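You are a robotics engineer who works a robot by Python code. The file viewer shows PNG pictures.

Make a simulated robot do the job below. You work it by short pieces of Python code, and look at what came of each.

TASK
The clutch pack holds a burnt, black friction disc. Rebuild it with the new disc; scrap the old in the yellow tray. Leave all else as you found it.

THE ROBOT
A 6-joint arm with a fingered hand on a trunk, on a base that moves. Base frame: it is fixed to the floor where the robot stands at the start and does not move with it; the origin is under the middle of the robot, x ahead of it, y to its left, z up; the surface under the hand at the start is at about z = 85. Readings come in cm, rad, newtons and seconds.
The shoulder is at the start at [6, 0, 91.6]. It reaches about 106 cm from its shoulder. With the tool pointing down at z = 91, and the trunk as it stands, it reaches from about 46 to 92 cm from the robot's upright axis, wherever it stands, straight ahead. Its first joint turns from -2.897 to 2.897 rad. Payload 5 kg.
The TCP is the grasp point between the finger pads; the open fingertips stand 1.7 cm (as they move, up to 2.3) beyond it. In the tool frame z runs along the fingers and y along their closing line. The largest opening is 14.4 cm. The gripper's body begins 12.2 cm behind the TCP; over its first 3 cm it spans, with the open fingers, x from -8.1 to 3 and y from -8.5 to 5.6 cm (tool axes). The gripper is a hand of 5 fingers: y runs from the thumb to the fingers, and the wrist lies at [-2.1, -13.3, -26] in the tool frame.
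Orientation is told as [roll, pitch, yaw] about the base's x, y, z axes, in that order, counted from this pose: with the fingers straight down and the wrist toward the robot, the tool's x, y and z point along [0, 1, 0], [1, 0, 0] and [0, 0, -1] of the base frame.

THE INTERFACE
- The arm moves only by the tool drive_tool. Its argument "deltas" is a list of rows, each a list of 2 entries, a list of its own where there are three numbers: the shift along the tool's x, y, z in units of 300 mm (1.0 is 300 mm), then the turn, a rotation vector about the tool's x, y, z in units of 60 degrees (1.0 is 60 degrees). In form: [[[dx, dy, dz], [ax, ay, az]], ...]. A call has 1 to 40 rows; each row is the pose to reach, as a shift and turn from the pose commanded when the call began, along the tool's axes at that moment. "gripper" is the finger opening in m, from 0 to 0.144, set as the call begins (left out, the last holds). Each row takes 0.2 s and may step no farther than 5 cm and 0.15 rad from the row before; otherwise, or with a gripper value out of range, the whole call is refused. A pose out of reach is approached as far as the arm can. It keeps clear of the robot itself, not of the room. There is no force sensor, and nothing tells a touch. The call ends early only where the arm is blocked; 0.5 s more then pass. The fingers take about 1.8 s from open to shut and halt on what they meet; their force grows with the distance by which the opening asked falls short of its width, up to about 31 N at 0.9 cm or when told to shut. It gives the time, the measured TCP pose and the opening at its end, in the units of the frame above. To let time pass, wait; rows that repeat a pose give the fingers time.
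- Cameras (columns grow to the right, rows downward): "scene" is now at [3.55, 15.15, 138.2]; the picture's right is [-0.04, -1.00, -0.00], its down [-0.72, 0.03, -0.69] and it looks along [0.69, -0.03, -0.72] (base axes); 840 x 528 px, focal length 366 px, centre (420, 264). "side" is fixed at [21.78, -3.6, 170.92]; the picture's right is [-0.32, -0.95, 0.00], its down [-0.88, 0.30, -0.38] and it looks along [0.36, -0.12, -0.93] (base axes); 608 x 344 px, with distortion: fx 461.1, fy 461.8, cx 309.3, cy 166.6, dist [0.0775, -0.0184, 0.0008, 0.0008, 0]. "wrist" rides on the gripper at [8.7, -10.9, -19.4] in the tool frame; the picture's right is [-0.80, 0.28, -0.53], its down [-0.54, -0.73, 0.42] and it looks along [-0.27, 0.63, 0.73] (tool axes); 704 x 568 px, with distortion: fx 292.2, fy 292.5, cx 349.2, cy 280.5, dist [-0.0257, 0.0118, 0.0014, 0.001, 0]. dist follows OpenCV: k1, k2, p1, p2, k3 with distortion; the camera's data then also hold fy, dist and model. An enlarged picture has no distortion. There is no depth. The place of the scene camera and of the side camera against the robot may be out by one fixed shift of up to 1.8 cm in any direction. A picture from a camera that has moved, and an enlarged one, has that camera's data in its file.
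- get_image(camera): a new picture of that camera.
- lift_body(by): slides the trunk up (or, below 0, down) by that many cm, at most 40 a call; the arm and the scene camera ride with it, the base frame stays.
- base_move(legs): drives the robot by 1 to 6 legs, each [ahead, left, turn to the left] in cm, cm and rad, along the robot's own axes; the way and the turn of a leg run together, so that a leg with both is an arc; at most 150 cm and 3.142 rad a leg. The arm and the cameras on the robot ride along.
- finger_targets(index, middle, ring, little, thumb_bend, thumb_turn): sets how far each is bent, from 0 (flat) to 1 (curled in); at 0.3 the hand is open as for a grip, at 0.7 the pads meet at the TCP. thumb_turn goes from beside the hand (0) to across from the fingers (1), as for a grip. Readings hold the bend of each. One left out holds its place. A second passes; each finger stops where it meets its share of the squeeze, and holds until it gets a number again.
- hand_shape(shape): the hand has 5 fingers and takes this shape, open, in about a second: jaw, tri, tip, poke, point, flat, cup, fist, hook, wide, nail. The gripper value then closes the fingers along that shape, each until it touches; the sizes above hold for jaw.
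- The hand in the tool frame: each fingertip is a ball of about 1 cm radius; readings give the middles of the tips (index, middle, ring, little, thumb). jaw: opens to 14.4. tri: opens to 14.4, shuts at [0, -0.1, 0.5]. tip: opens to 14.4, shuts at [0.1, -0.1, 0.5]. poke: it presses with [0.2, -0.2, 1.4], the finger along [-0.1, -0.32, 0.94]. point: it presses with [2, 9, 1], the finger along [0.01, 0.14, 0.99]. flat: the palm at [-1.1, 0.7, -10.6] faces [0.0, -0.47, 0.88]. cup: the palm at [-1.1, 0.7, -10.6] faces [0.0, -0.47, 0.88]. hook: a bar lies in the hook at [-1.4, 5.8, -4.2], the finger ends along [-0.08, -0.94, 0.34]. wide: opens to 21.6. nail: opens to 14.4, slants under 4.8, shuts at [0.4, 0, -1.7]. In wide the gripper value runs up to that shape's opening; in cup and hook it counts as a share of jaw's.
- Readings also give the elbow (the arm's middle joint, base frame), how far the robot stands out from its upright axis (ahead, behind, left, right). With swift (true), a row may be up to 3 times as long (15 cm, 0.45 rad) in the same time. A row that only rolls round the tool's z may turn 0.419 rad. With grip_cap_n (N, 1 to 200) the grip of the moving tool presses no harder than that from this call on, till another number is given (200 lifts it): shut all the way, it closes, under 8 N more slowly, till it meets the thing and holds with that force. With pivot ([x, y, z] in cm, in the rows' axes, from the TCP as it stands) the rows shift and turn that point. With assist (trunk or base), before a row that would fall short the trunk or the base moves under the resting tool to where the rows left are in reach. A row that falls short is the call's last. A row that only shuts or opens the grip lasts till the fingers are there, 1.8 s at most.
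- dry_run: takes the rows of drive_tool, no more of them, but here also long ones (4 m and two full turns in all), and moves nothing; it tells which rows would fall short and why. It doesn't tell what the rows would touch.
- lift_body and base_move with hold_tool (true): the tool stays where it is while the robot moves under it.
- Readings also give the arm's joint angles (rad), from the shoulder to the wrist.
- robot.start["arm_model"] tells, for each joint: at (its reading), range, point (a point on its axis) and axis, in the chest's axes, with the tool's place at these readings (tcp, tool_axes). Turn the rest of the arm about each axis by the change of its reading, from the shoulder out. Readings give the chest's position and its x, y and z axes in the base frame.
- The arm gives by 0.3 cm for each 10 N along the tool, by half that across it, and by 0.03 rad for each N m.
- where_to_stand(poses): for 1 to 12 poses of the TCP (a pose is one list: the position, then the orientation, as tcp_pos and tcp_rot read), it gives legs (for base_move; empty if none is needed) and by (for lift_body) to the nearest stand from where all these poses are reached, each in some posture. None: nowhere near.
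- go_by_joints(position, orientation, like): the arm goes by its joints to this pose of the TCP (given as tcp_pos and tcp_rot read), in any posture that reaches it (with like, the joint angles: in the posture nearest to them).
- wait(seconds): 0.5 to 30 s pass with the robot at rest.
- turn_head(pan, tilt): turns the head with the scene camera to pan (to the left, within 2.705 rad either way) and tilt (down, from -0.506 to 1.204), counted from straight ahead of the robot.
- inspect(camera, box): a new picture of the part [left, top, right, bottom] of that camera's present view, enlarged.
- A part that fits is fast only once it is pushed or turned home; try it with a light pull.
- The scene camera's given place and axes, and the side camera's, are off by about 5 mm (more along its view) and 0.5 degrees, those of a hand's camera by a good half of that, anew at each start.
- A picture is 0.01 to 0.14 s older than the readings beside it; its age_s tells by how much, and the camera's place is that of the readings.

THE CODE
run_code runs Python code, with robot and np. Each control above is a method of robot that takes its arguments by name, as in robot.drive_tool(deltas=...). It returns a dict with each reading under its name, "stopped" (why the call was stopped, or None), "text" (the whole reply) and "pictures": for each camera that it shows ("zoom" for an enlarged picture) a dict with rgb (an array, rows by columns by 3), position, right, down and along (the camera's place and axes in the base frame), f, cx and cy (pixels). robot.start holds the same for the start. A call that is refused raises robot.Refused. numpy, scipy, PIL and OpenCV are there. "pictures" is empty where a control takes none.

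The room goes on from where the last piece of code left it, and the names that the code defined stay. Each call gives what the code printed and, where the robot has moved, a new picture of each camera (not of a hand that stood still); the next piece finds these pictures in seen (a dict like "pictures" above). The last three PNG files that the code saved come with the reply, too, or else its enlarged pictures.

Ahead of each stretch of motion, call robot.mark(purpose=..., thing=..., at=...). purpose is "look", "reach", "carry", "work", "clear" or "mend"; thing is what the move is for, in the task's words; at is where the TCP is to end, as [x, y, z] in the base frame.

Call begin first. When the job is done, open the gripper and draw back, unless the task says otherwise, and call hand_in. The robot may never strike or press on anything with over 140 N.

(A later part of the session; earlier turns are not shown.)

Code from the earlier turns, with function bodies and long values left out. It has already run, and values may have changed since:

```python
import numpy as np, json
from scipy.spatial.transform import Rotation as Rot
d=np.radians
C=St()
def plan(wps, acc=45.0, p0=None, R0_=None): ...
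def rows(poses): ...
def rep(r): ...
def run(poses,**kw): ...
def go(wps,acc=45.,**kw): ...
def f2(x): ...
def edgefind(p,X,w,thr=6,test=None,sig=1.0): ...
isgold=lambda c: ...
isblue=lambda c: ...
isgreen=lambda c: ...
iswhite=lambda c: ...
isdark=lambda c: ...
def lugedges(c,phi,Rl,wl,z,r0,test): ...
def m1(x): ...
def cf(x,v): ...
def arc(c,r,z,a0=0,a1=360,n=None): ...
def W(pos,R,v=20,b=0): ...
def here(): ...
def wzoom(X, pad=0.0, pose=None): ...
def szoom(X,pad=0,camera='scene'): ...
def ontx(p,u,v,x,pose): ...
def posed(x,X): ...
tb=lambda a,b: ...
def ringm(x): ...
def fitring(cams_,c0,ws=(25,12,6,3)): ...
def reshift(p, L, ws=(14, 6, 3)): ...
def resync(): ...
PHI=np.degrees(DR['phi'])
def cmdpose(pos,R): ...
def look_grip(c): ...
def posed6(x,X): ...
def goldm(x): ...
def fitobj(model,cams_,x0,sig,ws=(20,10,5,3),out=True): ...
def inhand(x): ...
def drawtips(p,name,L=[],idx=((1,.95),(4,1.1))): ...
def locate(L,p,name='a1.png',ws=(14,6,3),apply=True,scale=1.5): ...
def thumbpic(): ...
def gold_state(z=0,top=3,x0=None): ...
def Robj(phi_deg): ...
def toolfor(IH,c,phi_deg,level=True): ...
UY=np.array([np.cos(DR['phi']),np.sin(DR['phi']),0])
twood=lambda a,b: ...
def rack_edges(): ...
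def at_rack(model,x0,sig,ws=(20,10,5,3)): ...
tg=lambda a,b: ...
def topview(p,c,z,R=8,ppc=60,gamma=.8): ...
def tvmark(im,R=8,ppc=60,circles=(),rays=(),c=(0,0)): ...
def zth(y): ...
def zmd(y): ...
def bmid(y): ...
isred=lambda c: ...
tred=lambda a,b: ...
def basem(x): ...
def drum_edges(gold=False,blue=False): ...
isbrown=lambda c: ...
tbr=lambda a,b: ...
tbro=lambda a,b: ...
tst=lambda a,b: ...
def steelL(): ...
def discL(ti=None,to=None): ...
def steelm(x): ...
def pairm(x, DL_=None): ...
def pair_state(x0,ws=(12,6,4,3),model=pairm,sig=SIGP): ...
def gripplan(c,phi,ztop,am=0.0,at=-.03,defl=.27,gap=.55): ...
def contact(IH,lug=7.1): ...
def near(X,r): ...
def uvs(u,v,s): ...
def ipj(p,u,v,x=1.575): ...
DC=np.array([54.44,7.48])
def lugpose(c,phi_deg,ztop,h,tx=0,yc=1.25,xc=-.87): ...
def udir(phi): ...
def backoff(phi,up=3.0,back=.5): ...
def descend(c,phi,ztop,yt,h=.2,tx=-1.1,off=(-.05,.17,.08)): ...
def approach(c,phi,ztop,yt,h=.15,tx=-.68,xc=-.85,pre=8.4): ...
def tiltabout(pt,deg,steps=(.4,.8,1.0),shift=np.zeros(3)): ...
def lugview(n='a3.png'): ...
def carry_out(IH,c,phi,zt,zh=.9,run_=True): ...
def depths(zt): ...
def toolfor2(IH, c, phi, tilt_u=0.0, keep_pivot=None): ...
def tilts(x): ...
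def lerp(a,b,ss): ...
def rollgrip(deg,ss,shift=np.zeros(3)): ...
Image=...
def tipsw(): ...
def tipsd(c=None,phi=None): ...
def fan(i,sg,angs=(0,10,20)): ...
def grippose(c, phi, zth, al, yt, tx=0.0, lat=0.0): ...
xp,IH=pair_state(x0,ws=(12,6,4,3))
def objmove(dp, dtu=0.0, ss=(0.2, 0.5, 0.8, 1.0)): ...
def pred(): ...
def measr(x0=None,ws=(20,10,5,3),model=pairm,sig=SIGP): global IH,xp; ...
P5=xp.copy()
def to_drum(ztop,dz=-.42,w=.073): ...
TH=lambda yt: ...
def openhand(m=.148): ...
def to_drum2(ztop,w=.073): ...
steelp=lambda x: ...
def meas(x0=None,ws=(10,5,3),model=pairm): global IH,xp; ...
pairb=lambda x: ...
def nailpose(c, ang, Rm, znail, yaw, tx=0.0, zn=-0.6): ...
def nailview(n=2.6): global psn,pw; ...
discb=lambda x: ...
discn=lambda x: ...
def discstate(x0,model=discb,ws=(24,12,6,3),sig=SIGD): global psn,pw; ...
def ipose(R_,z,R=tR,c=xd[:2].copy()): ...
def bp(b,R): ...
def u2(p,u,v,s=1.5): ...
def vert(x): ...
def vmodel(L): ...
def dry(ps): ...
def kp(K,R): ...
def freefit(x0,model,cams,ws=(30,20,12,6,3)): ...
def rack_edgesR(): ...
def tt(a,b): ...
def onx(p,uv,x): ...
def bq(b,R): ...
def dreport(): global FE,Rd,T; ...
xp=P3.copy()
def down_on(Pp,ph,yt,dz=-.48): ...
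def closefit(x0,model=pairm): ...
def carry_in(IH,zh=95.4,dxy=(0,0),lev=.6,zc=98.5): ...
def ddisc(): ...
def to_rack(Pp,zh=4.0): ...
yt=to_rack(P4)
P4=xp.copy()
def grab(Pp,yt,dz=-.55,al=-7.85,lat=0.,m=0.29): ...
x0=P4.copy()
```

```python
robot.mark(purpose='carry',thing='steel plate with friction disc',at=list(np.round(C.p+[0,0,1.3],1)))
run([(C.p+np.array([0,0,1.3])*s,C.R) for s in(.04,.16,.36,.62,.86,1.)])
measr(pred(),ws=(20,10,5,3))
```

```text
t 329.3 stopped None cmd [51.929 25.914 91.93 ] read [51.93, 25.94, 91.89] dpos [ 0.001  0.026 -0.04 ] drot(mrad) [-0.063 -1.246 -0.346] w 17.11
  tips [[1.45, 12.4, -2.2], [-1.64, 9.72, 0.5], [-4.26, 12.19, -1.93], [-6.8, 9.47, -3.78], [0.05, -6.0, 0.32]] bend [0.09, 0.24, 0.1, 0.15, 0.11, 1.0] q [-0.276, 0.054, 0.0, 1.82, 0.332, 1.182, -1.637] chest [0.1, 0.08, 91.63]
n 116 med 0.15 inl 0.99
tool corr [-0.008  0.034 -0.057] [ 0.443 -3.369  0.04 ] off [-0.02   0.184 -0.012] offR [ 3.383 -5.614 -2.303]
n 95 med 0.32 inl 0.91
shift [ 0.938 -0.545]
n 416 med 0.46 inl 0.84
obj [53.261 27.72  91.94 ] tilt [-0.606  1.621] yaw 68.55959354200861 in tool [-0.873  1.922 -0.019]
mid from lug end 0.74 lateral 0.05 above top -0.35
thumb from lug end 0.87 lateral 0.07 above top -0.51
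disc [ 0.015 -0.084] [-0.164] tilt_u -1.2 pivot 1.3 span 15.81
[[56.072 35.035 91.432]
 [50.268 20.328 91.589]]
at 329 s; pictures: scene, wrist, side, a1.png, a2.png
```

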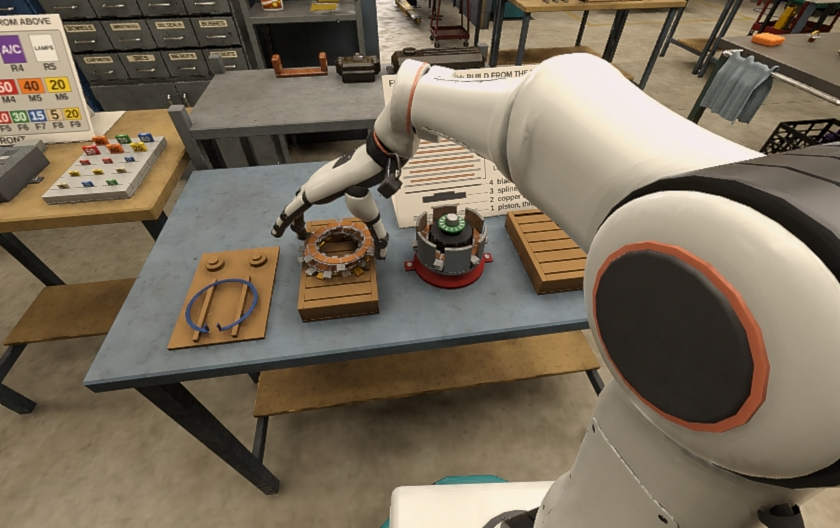

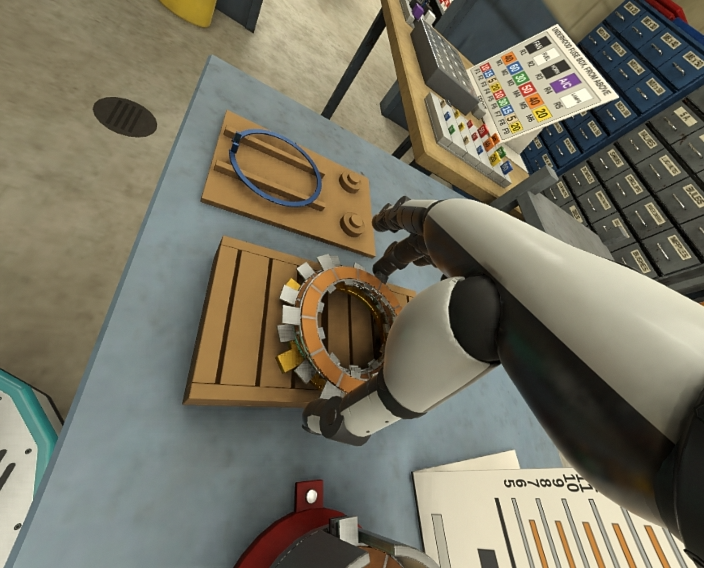

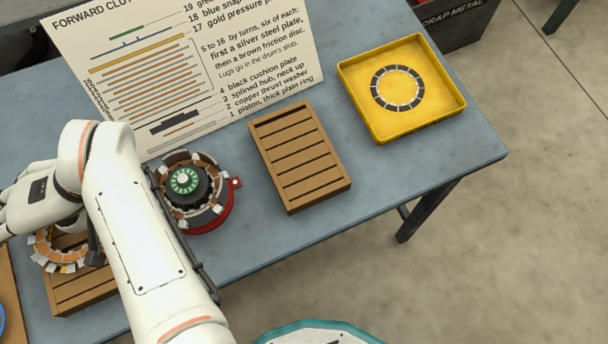

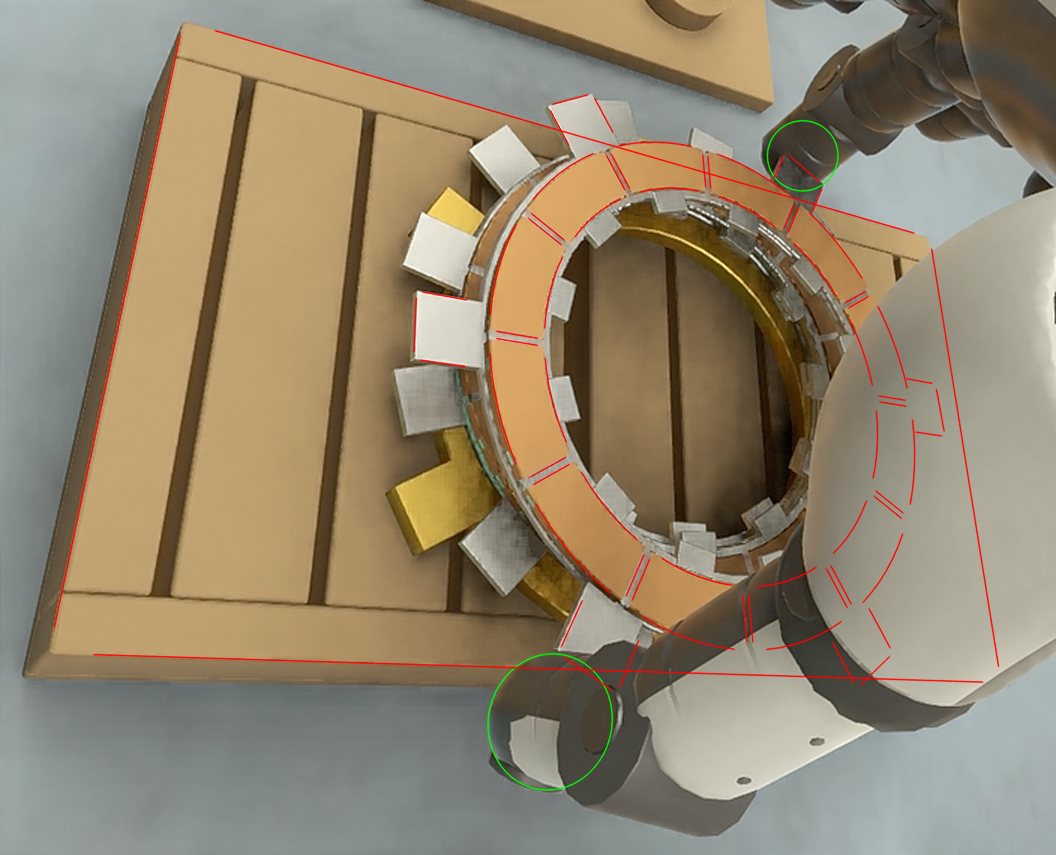

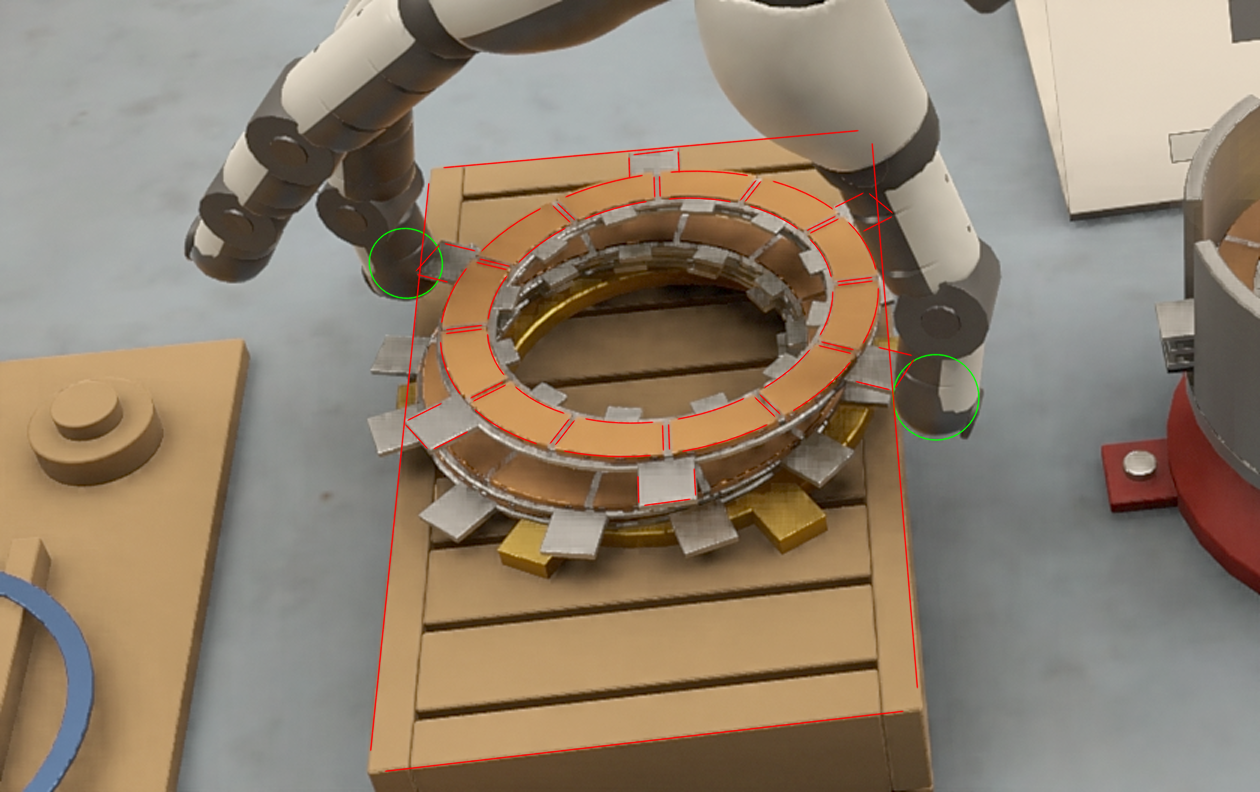

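```python
def carry_in(IH,zh=95.2,dxy=(0,0),lev=.6,zc=98.6,p0=None):
    tp,tR=here();c0=tp+tR@IH[0]
    Rfull=Robj(PHI)@IH[1].T
    yaw=np.arctan2((tR@IH[1])[1,0],(tR@IH[1])[0,0]);Rkeep=Rot.from_rotvec([0,0,d(PHI)-yaw]).as_matrix()@tR
    rv=Rot.from_matrix(Rfull@Rkeep.T).as_rotvec();rv=rv-(1-lev)*(rv@UY)*UY
    R=Rot.from_rotvec(rv).as_matrix()@Rkeep
    c=np.r_[DC[0]+dxy[0],DC[1]+dxy[1]]
    C.offn=np.array([0,.17,-0.03]);C.offRn=Rot.from_rotvec([.002,.001,0]).as_matrix()
    wp=[W(np.r_[c0[:2],zc]-tR@IH[0],tR,10,3.0),(np.r_[c,zc+.1]-R@IH[0]-C.offn,C.offRn.T@R,16,1.2),(np.r_[c,zh]-R@IH[0]-C.offn,C.offRn.T@R,7,0)]
    ps=plan(wp,25);tt=robot.dry_run(deltas=rows(ps))['text'];print(len(ps),tt[:30]);assert tt.startswith('every row')
    return ps
def do_in(thing,model=pairm,**kw):
    ps=carry_in(IH,**kw)
    robot.mark(purpose='carry',thing=thing,at=list(np.round(ps[-1][0],1)))
    run(ps);C.off=C.offn.copy();C.offR=C.offRn.copy()
    x0=pred()
    if len(x0)>6:
        a=x0[5]-xp[5];x0[6:8]=np.array([[np.cos(a),-np.sin(a)],[np.sin(a),np.cos(a)]])@xp[6:8]
    meas(x0,ws=(20,10,5,3),model=model)
do_in('steel plate with friction disc',dxy=(-.02,.02));ddisc()
```

```text
15 every row is in reach
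fingerti
t 333.2 stopped None cmd [53.992  5.264 95.158] read [53.85, 5.58, 95.21] dpos [-0.142  0.316  0.052] drot(mrad) [-1.772 -1.038 -5.641] w 17.11
  tips [[1.45, 12.4, -2.2], [-1.46, 9.7, 0.48], [-4.26, 12.19, -1.93], [-6.88, 9.49, -3.77], [0.05, -6.0, 0.32]] bend [0.09, 0.24, 0.1, 0.15, 0.11, 1.0] q [0.143, 0.23, 0.0, 1.532, -0.031, 1.981, -2.634] chest [0.13, 0.04, 91.62]
n 204 med 0.28 inl 0.93
tool corr [0.022 0.041 0.096] [2.442 2.169 0.005] off [0.022 0.211 0.066] offR [ 3.663  0.15  -7.642]
n 47 med 0.29 inl 0.89
shift [ 3.375 -0.888]
n 489 med 0.4 inl 0.91
obj [54.488  7.694 95.124] tilt [0.423 1.357] yaw 96.25832809120347 in tool [-0.932  2.064  0.16 ]
disc offset [ 0.057 -0.068] dyaw 0.0003653769643473574
mid along 7.86 lateral(+front) 0.14 z 94.98
thumb along -7.91 lateral(+front) 0.11 z 94.77
mid from lug end 0.55 lateral 0.27 above top -0.23
thumb from lug end 1.02 lateral 0.12 above top -0.27
plate along 0.21 lateral(+front) -0.07 tilt_u 0.6 pivot 1.3 span 15.77
disc rel drum [0.106 0.145] steel rel drum [0.048 0.214] z 95.12 yaw steel -0.4 disc -0.4
at 333 s; pictures: scene, wrist, side, a1.png, a2.png
```

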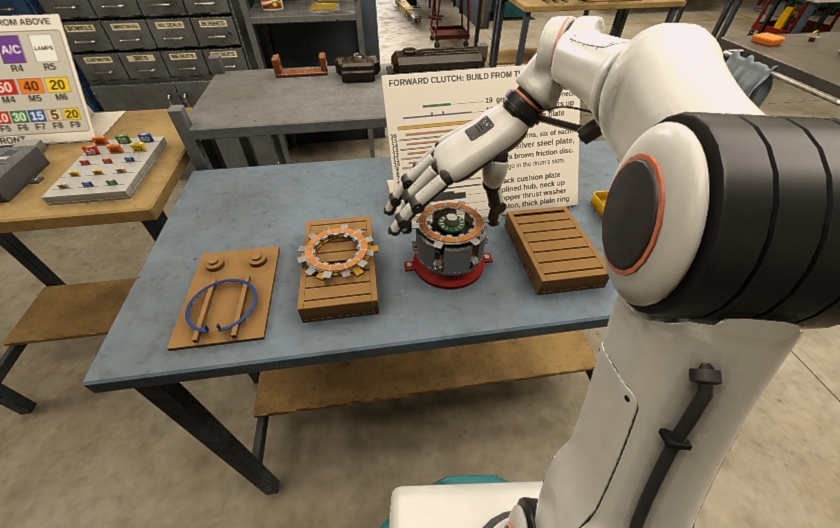

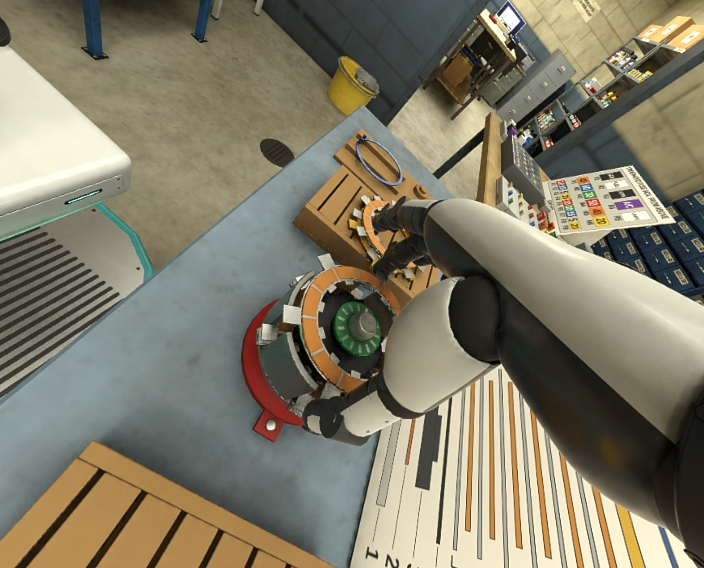

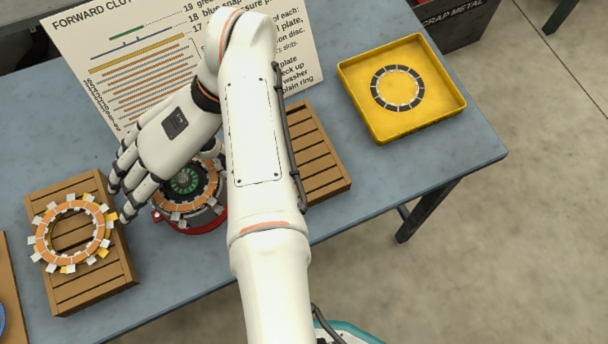

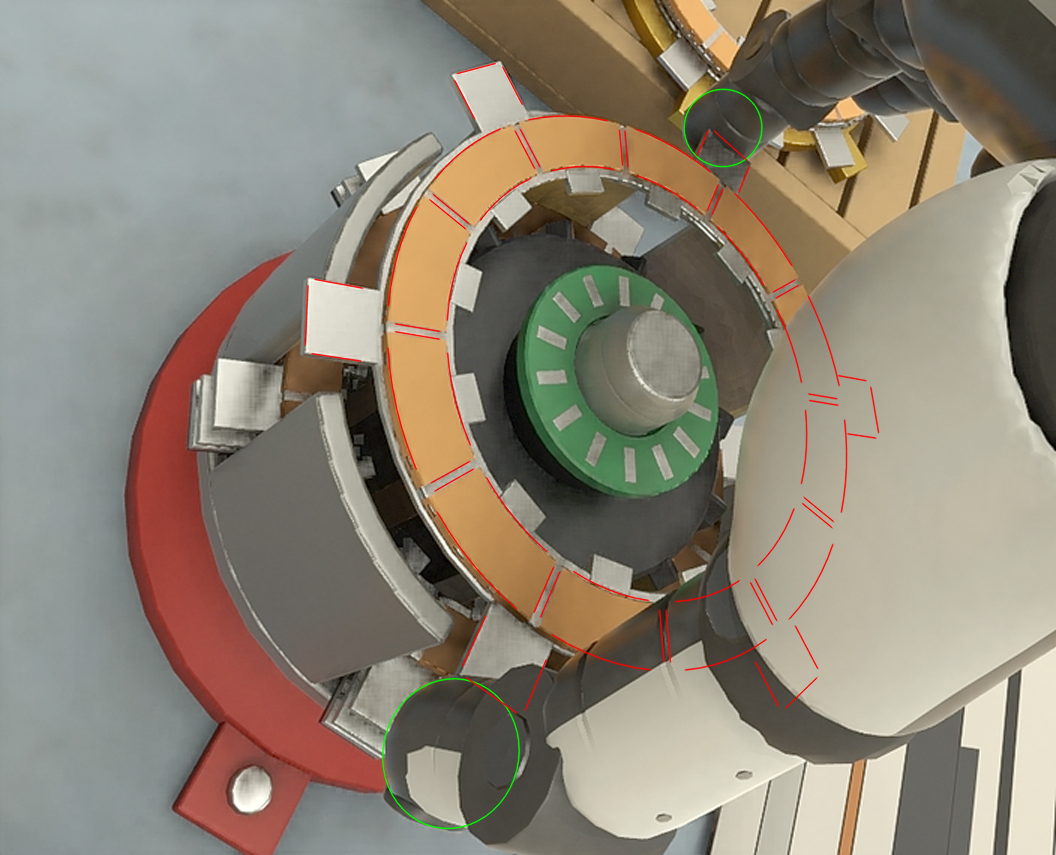

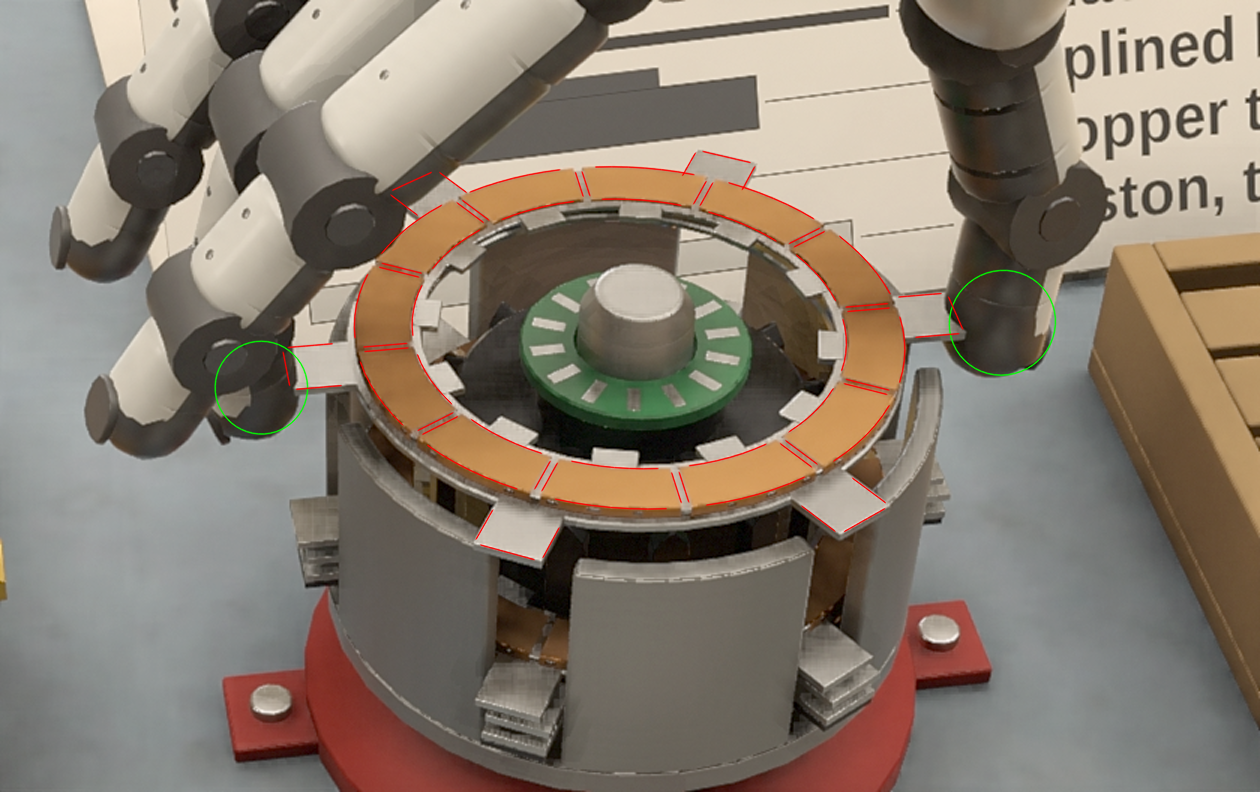

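```python
robot.mark(purpose='carry',thing='steel plate with friction disc',at=list(np.round(C.p-[0,0,3.1],1)))
def lower(dxy,dz,ss=((.08,.7),(.25,1),(.52,1),(.8,1),(1.,1))): run([(C.p+np.r_[dxy,0]*t+np.array([0,0,-dz])*s,C.R) for s,t in ss])
lower([-.02,-.2],1.3)
meas(pred(),ws=(14,8,5,3));ddisc()
```

```text
t 334.6 stopped None cmd [53.972  5.064 93.858] read [53.87, 5.22, 93.87] dpos [-0.102  0.156  0.012] drot(mrad) [-1.772 -1.039 -4.641] w 17.11
  tips [[1.45, 12.4, -2.2], [-1.46, 9.7, 0.48], [-4.26, 12.19, -1.93], [-6.88, 9.49, -3.77], [0.05, -6.0, 0.32]] bend [0.09, 0.24, 0.1, 0.15, 0.11, 1.0] q [0.15, 0.234, 0.0, 1.56, -0.017, 1.95, -2.641] chest [0.13, 0.04, 91.62]
n 159 med 0.28 inl 0.91
tool corr [-0.071 -0.079 -0.035] [ 2.371  1.65  -0.044] off [-0.049  0.132  0.03 ] offR [ 3.595 -0.372 -6.691]
n 39 med 0.25 inl 0.97
shift [ 4.255 -1.325]
n 479 med 0.42 inl 0.91
obj [54.404  7.428 93.807] tilt [0.567 0.296] yaw 96.49874550459745 in tool [-0.944  2.075  0.143]
disc offset [ 0.061 -0.073] dyaw 0.008471848875842717
mid along 7.60 lateral(+front) 0.28 z 93.64
thumb along -8.17 lateral(+front) 0.23 z 93.44
mid from lug end 0.54 lateral 0.25 above top -0.25
thumb from lug end 1.03 lateral 0.16 above top -0.28
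plate along -0.05 lateral(+front) 0.04 tilt_u 0.6 pivot 0.2 span 15.77
disc rel drum [ 0.025 -0.126] steel rel drum [-0.036 -0.052] z 93.81 yaw steel -0.2 disc -0.2
at 335 s; pictures: scene, wrist, side, a1.png, a2.png
```

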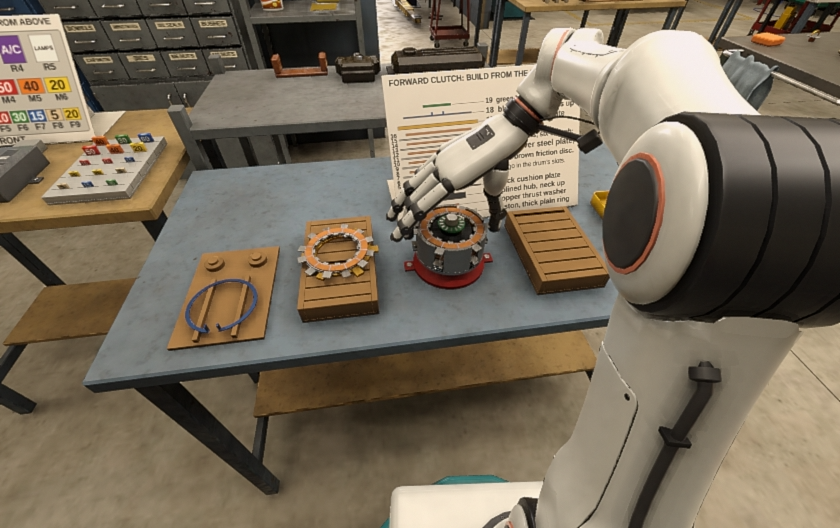

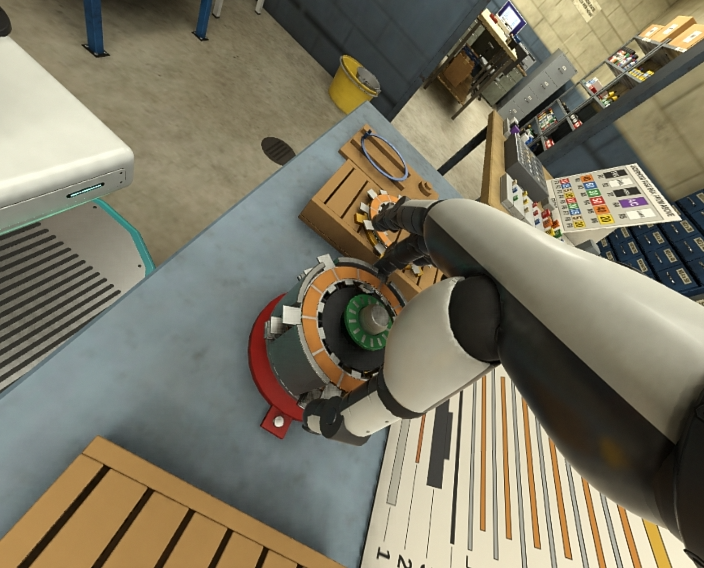

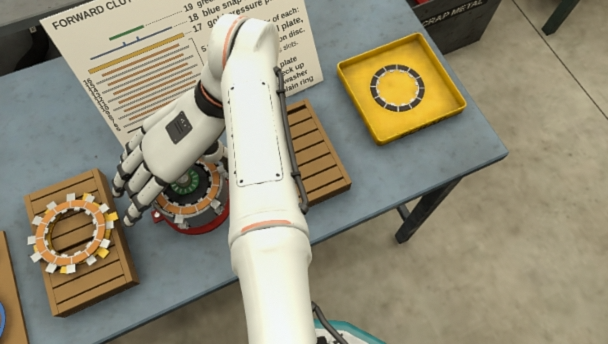

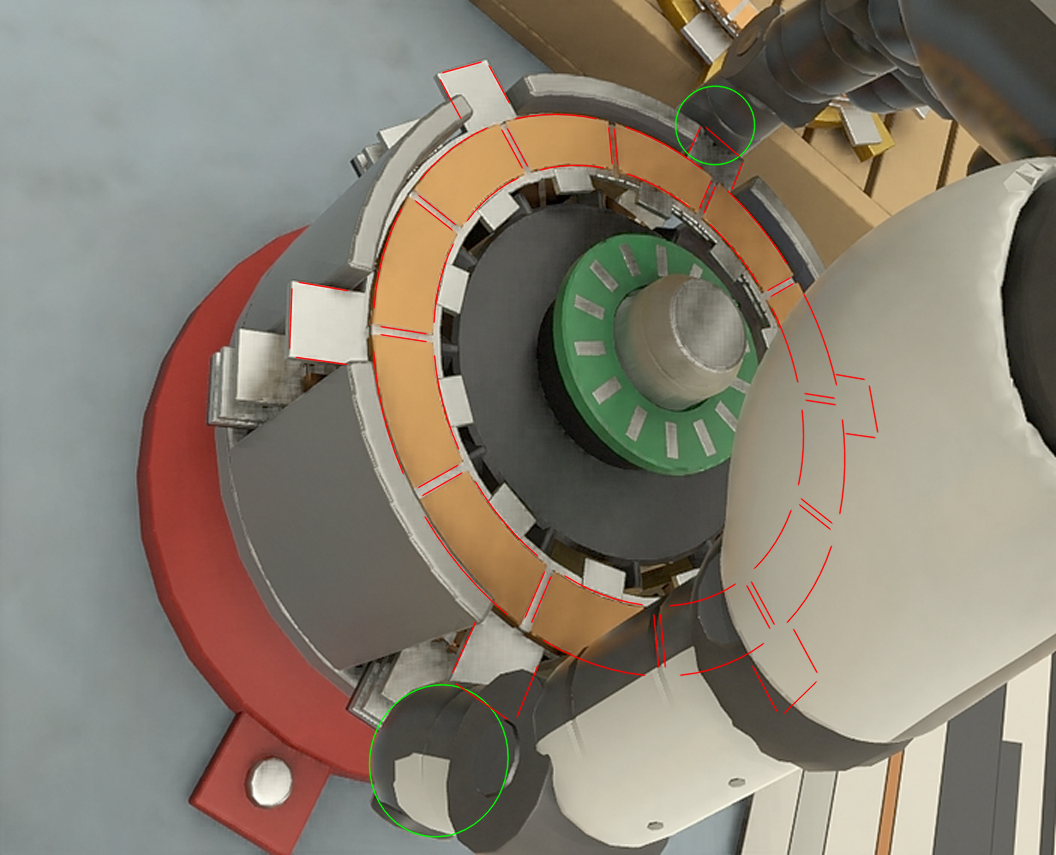

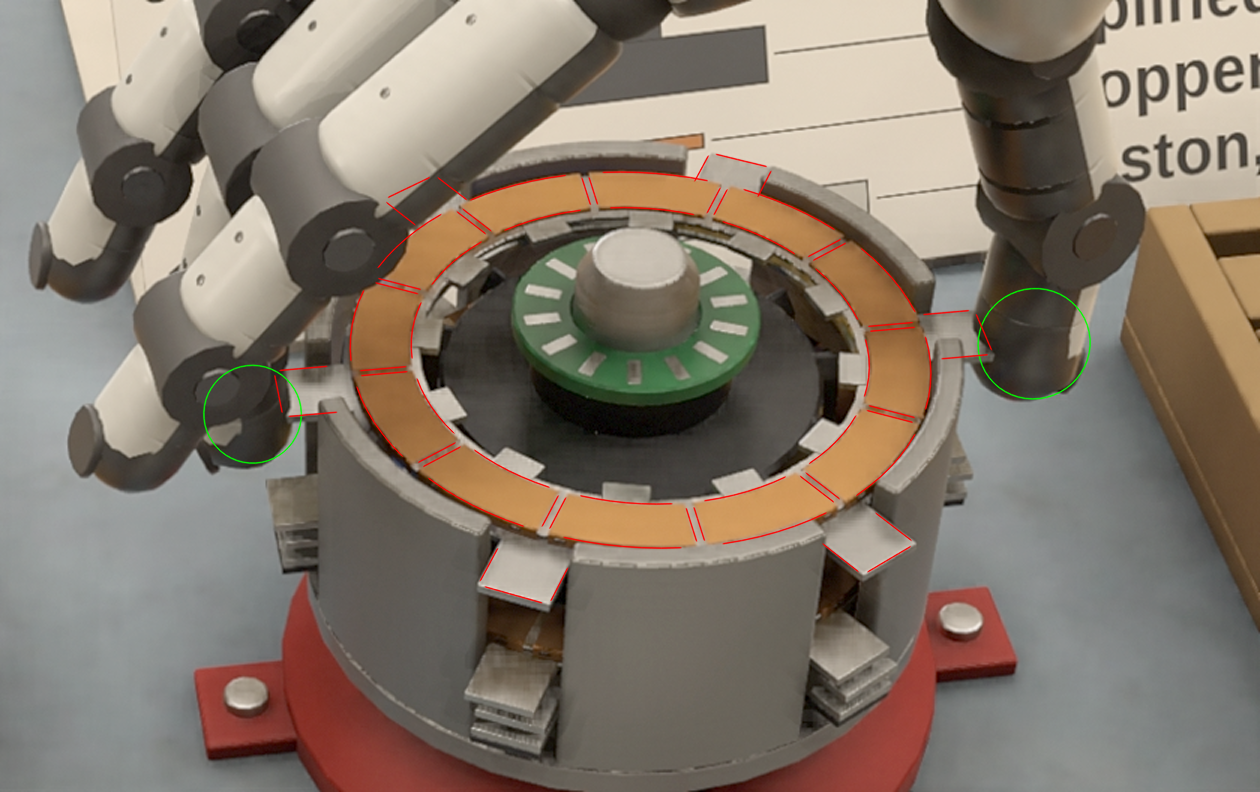

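```python
lower([.03,.07],1.8,ss=((.03,1),(.14,1),(.3,1),(.5,1),(.72,1),(.9,1),(1.,1)))
meas(pred(),ws=(14,8,5,3));ddisc()
```

```text
t 336.3 stopped None cmd [54.002  5.134 92.058] read [53.91, 5.42, 92.23] dpos [-0.092  0.286  0.172] drot(mrad) [-1.99  -0.063 -4.624] w 17.11
  tips [[1.45, 12.4, -2.2], [-1.46, 9.7, 0.48], [-4.26, 12.19, -1.93], [-6.88, 9.49, -3.77], [0.05, -6.0, 0.32]] bend [0.09, 0.24, 0.1, 0.15, 0.11, 1.0] q [0.148, 0.244, 0.0, 1.592, 0.009, 1.901, -2.637] chest [0.13, 0.04, 91.62]
n 132 med 0.25 inl 0.92
tool corr [ 0.014  0.123 -0.153] [-0.394 -0.944 -0.035] off [-0.035  0.256 -0.122] offR [ 0.622 -2.    -6.659]
n 27 med 0.42 inl 0.93
shift [ 2.499 -2.402]
n 242 med 0.45 inl 0.85
obj [54.419  7.471 91.991] tilt [0.09 0.76] yaw 96.15072157479528 in tool [-0.887  1.937 -0.004]
disc offset [ 0.026 -0.04 ] dyaw 0.004322393543667966
mid along 7.78 lateral(+front) 0.21 z 91.66
thumb along -7.99 lateral(+front) 0.16 z 91.51
mid from lug end 0.69 lateral 0.25 above top -0.36
thumb from lug end 0.89 lateral 0.07 above top -0.46
plate along -0.01 lateral(+front) 0.02 tilt_u 0.2 pivot 0.7 span 15.77
disc rel drum [ 0.005 -0.049] steel rel drum [-0.021 -0.009] z 91.99 yaw steel -0.5 disc -0.5
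at 336 s; pictures: scene, wrist, side, a1.png, a2.png
```

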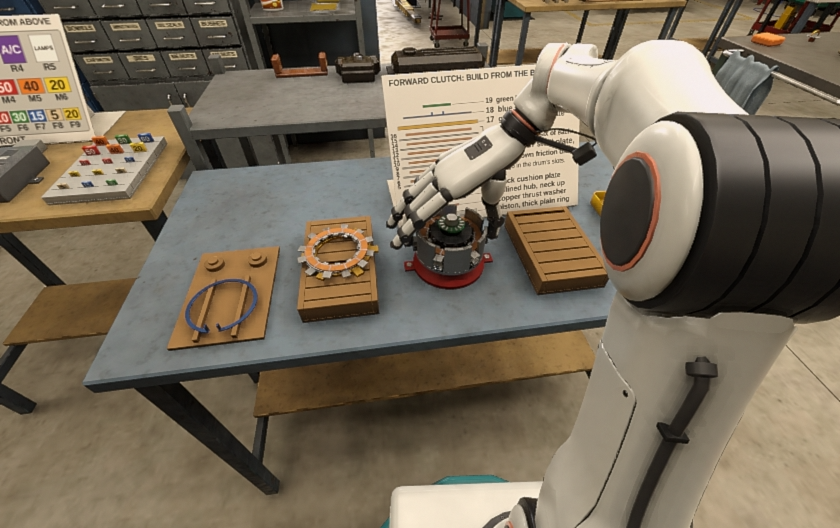

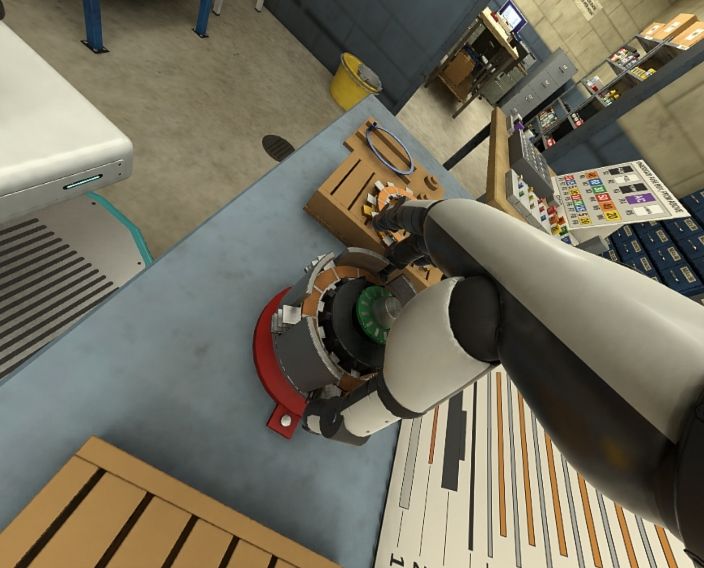

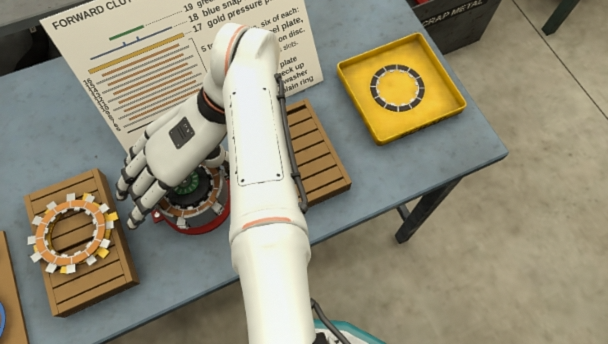

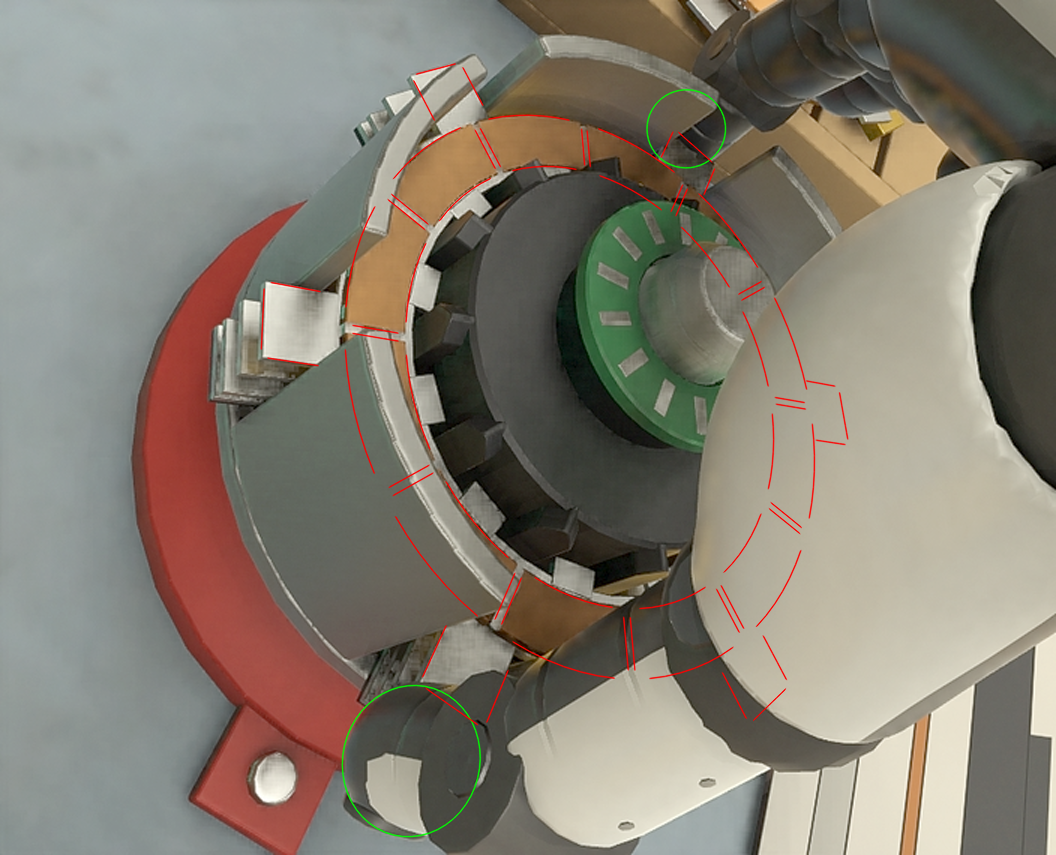

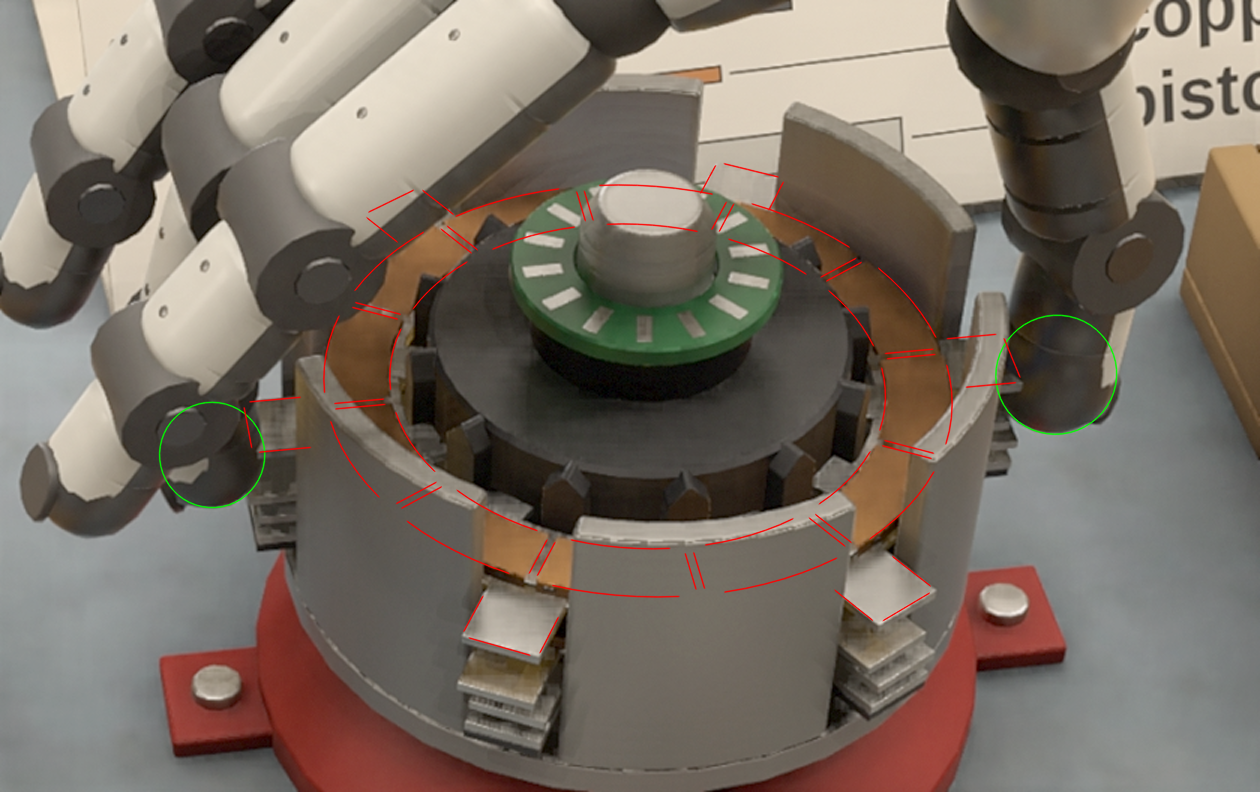

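```python
def letgo(thing,zs,model=pairm):
    robot.mark(purpose='clear',thing=thing,at=list(np.round(np.r_[C.p[:2],98.7],1)))
    rep(robot.finger_targets(middle=0.16))
    go([(C.p-UY*.6+[0,0,.15],C.R,6,.3),(np.r_[(C.p-UY*.6)[:2],96.3],C.R,16,1.5),(np.r_[C.p[0],C.p[1]+2.,98.7],C.R,16,0)],acc=45)
    C.off=np.array([.02,.08,.1])
    meas(np.r_[DC[0],DC[1],zs,0,0,d(PHI),0,0,0][:9 if model is pairm else 6],ws=(12,6,4,3),model=model)
letgo('steel plate with friction disc',91.5);ddisc()
ok=abs(xp[2]-91.5)<.1 and np.abs(xp[3:5]).max()<.012
import shutil;shutil.copy('a2.png','b2.png')
if ok:
    yt=to_rack(P5)
    measr(P5.copy(),ws=(12,8,5,3));P5=xp.copy()
    Image.open('b2.png').save('a3.png')
```

```text
t 337.2 stopped None cmd [54.002  5.134 92.058] read [53.92, 5.38, 92.2] dpos [-0.082  0.246  0.142] drot(mrad) [-1.767 -1.047  4.359] w 17.2
  tips [[1.45, 12.4, -2.2], [-1.4, 11.51, -0.17], [-4.26, 12.19, -1.93], [-6.88, 9.49, -3.77], [-0.05, -6.09, 0.31]] bend [0.09, 0.17, 0.1, 0.15, 0.16, 1.0] q [0.147, 0.246, 0.0, 1.588, 0.003, 1.906, -2.648] chest [0.13, 0.03, 91.63]
t 338.7 stopped None cmd [54.002  7.134 98.7  ] read [53.91, 7.16, 98.72] dpos [-0.092  0.026  0.02 ] drot(mrad) [-5.136  0.247  0.391] w 17.16
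  tips [[1.45, 12.4, -2.2], [-1.42, 11.55, -0.31], [-4.26, 12.19, -1.93], [-6.88, 9.49, -3.77], [-0.13, -5.98, 0.27]] bend [0.09, 0.16, 0.1, 0.15, 0.16, 1.0] q [0.11, 0.222, 0.0, 1.456, -0.068, 2.061, -2.608] chest [0.12, 0.04, 91.63]
n 253 med 0.31 inl 0.95
tool corr [ 0.006 -0.006 -0.011] [ 1.154  2.497 -0.017] off [0.026 0.074 0.089] offR [-0.984  1.749 -1.626]
n 133 med 0.49 inl 0.9
shift [ 4.439 -1.174]
n 389 med 0.42 inl 0.94
obj [54.419  7.588 91.497] tilt [-0.158  0.178] yaw 96.53094173644153 in tool [-0.359  0.158  7.301]
disc offset [ 0.027 -0.032] dyaw -0.06670628236582286
mid along 11.41 lateral(+front) 0.23 z 99.32
thumb along -6.15 lateral(+front) -0.31 z 98.42
mid from lug end 4.18 lateral 0.27 above top 7.85
thumb from lug end -0.82 lateral -0.31 above top 6.91
plate along 0.11 lateral(+front) 0.01 tilt_u -0.1 pivot 0.2 span 17.59
disc rel drum [0.006 0.076] steel rel drum [-0.021  0.108] z 91.50 yaw steel -0.1 disc -0.2
9
t 341.4 stopped None cmd [54.514 24.914 94.079] read [54.36, 24.9, 94.1] dpos [-0.154 -0.014  0.021] drot(mrad) [ 2.36  -1.386 -5.32 ] w 7.35
  tips [[0.85, 4.54, 0.57], [-1.45, 4.68, 0.69], [-3.93, 4.62, 0.04], [-6.04, 4.97, -1.7], [-0.02, -4.77, 0.42]] bend [0.5, 0.5, 0.5, 0.5, 0.5, 1.0] q [-0.246, 0.394, 0.0, 1.333, -0.016, 1.951, -2.508] chest [0.13, 0.08, 91.63]
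t 342.7 stopped None cmd [54.514 24.914 94.079] read [54.37, 24.91, 94.1] dpos [-0.144 -0.004  0.021] drot(mrad) [ 1.386  0.36  -5.32 ] w 13.56
  tips [[1.27, 10.19, -0.71], [-1.63, 10.25, 0.03], [-4.23, 10.36, -1.03], [-6.7, 9.05, -3.5], [-0.02, -4.77, 0.42]] bend [0.22, 0.22, 0.21, 0.2, 0.51, 0.99] q [-0.246, 0.394, 0.0, 1.332, -0.016, 1.953, -2.51] chest [0.14, 0.11, 91.55]
n 114 med 0.05 inl 0.98
tool corr [-0.068 -0.056 -0.118] [-0.186  0.088 -0.418] off [-0.108  0.114 -0.058] offR [ 4.202 -0.547 -7.736]
n 118 med 0.57 inl 0.87
shift [ 3.064 -0.585]
n 537 med 0.56 inl 0.88
obj [53.437 28.691 90.174] tilt [-0.119 -0.112] yaw 113.01788600603821 in tool [-0.915  3.665  3.859]
mid from lug end -0.50 lateral -0.04 above top 3.87
thumb from lug end 1.40 lateral 0.03 above top 3.39
disc [-0.055 -0.131] [1.041] tilt_u -0.2 pivot -0.1 span 15.11
[[50.886 34.791 94.023]
 [56.726 20.861 93.586]]
at 343 s; pictures: scene, wrist, side, a1.png, a2.png, a3.png
```

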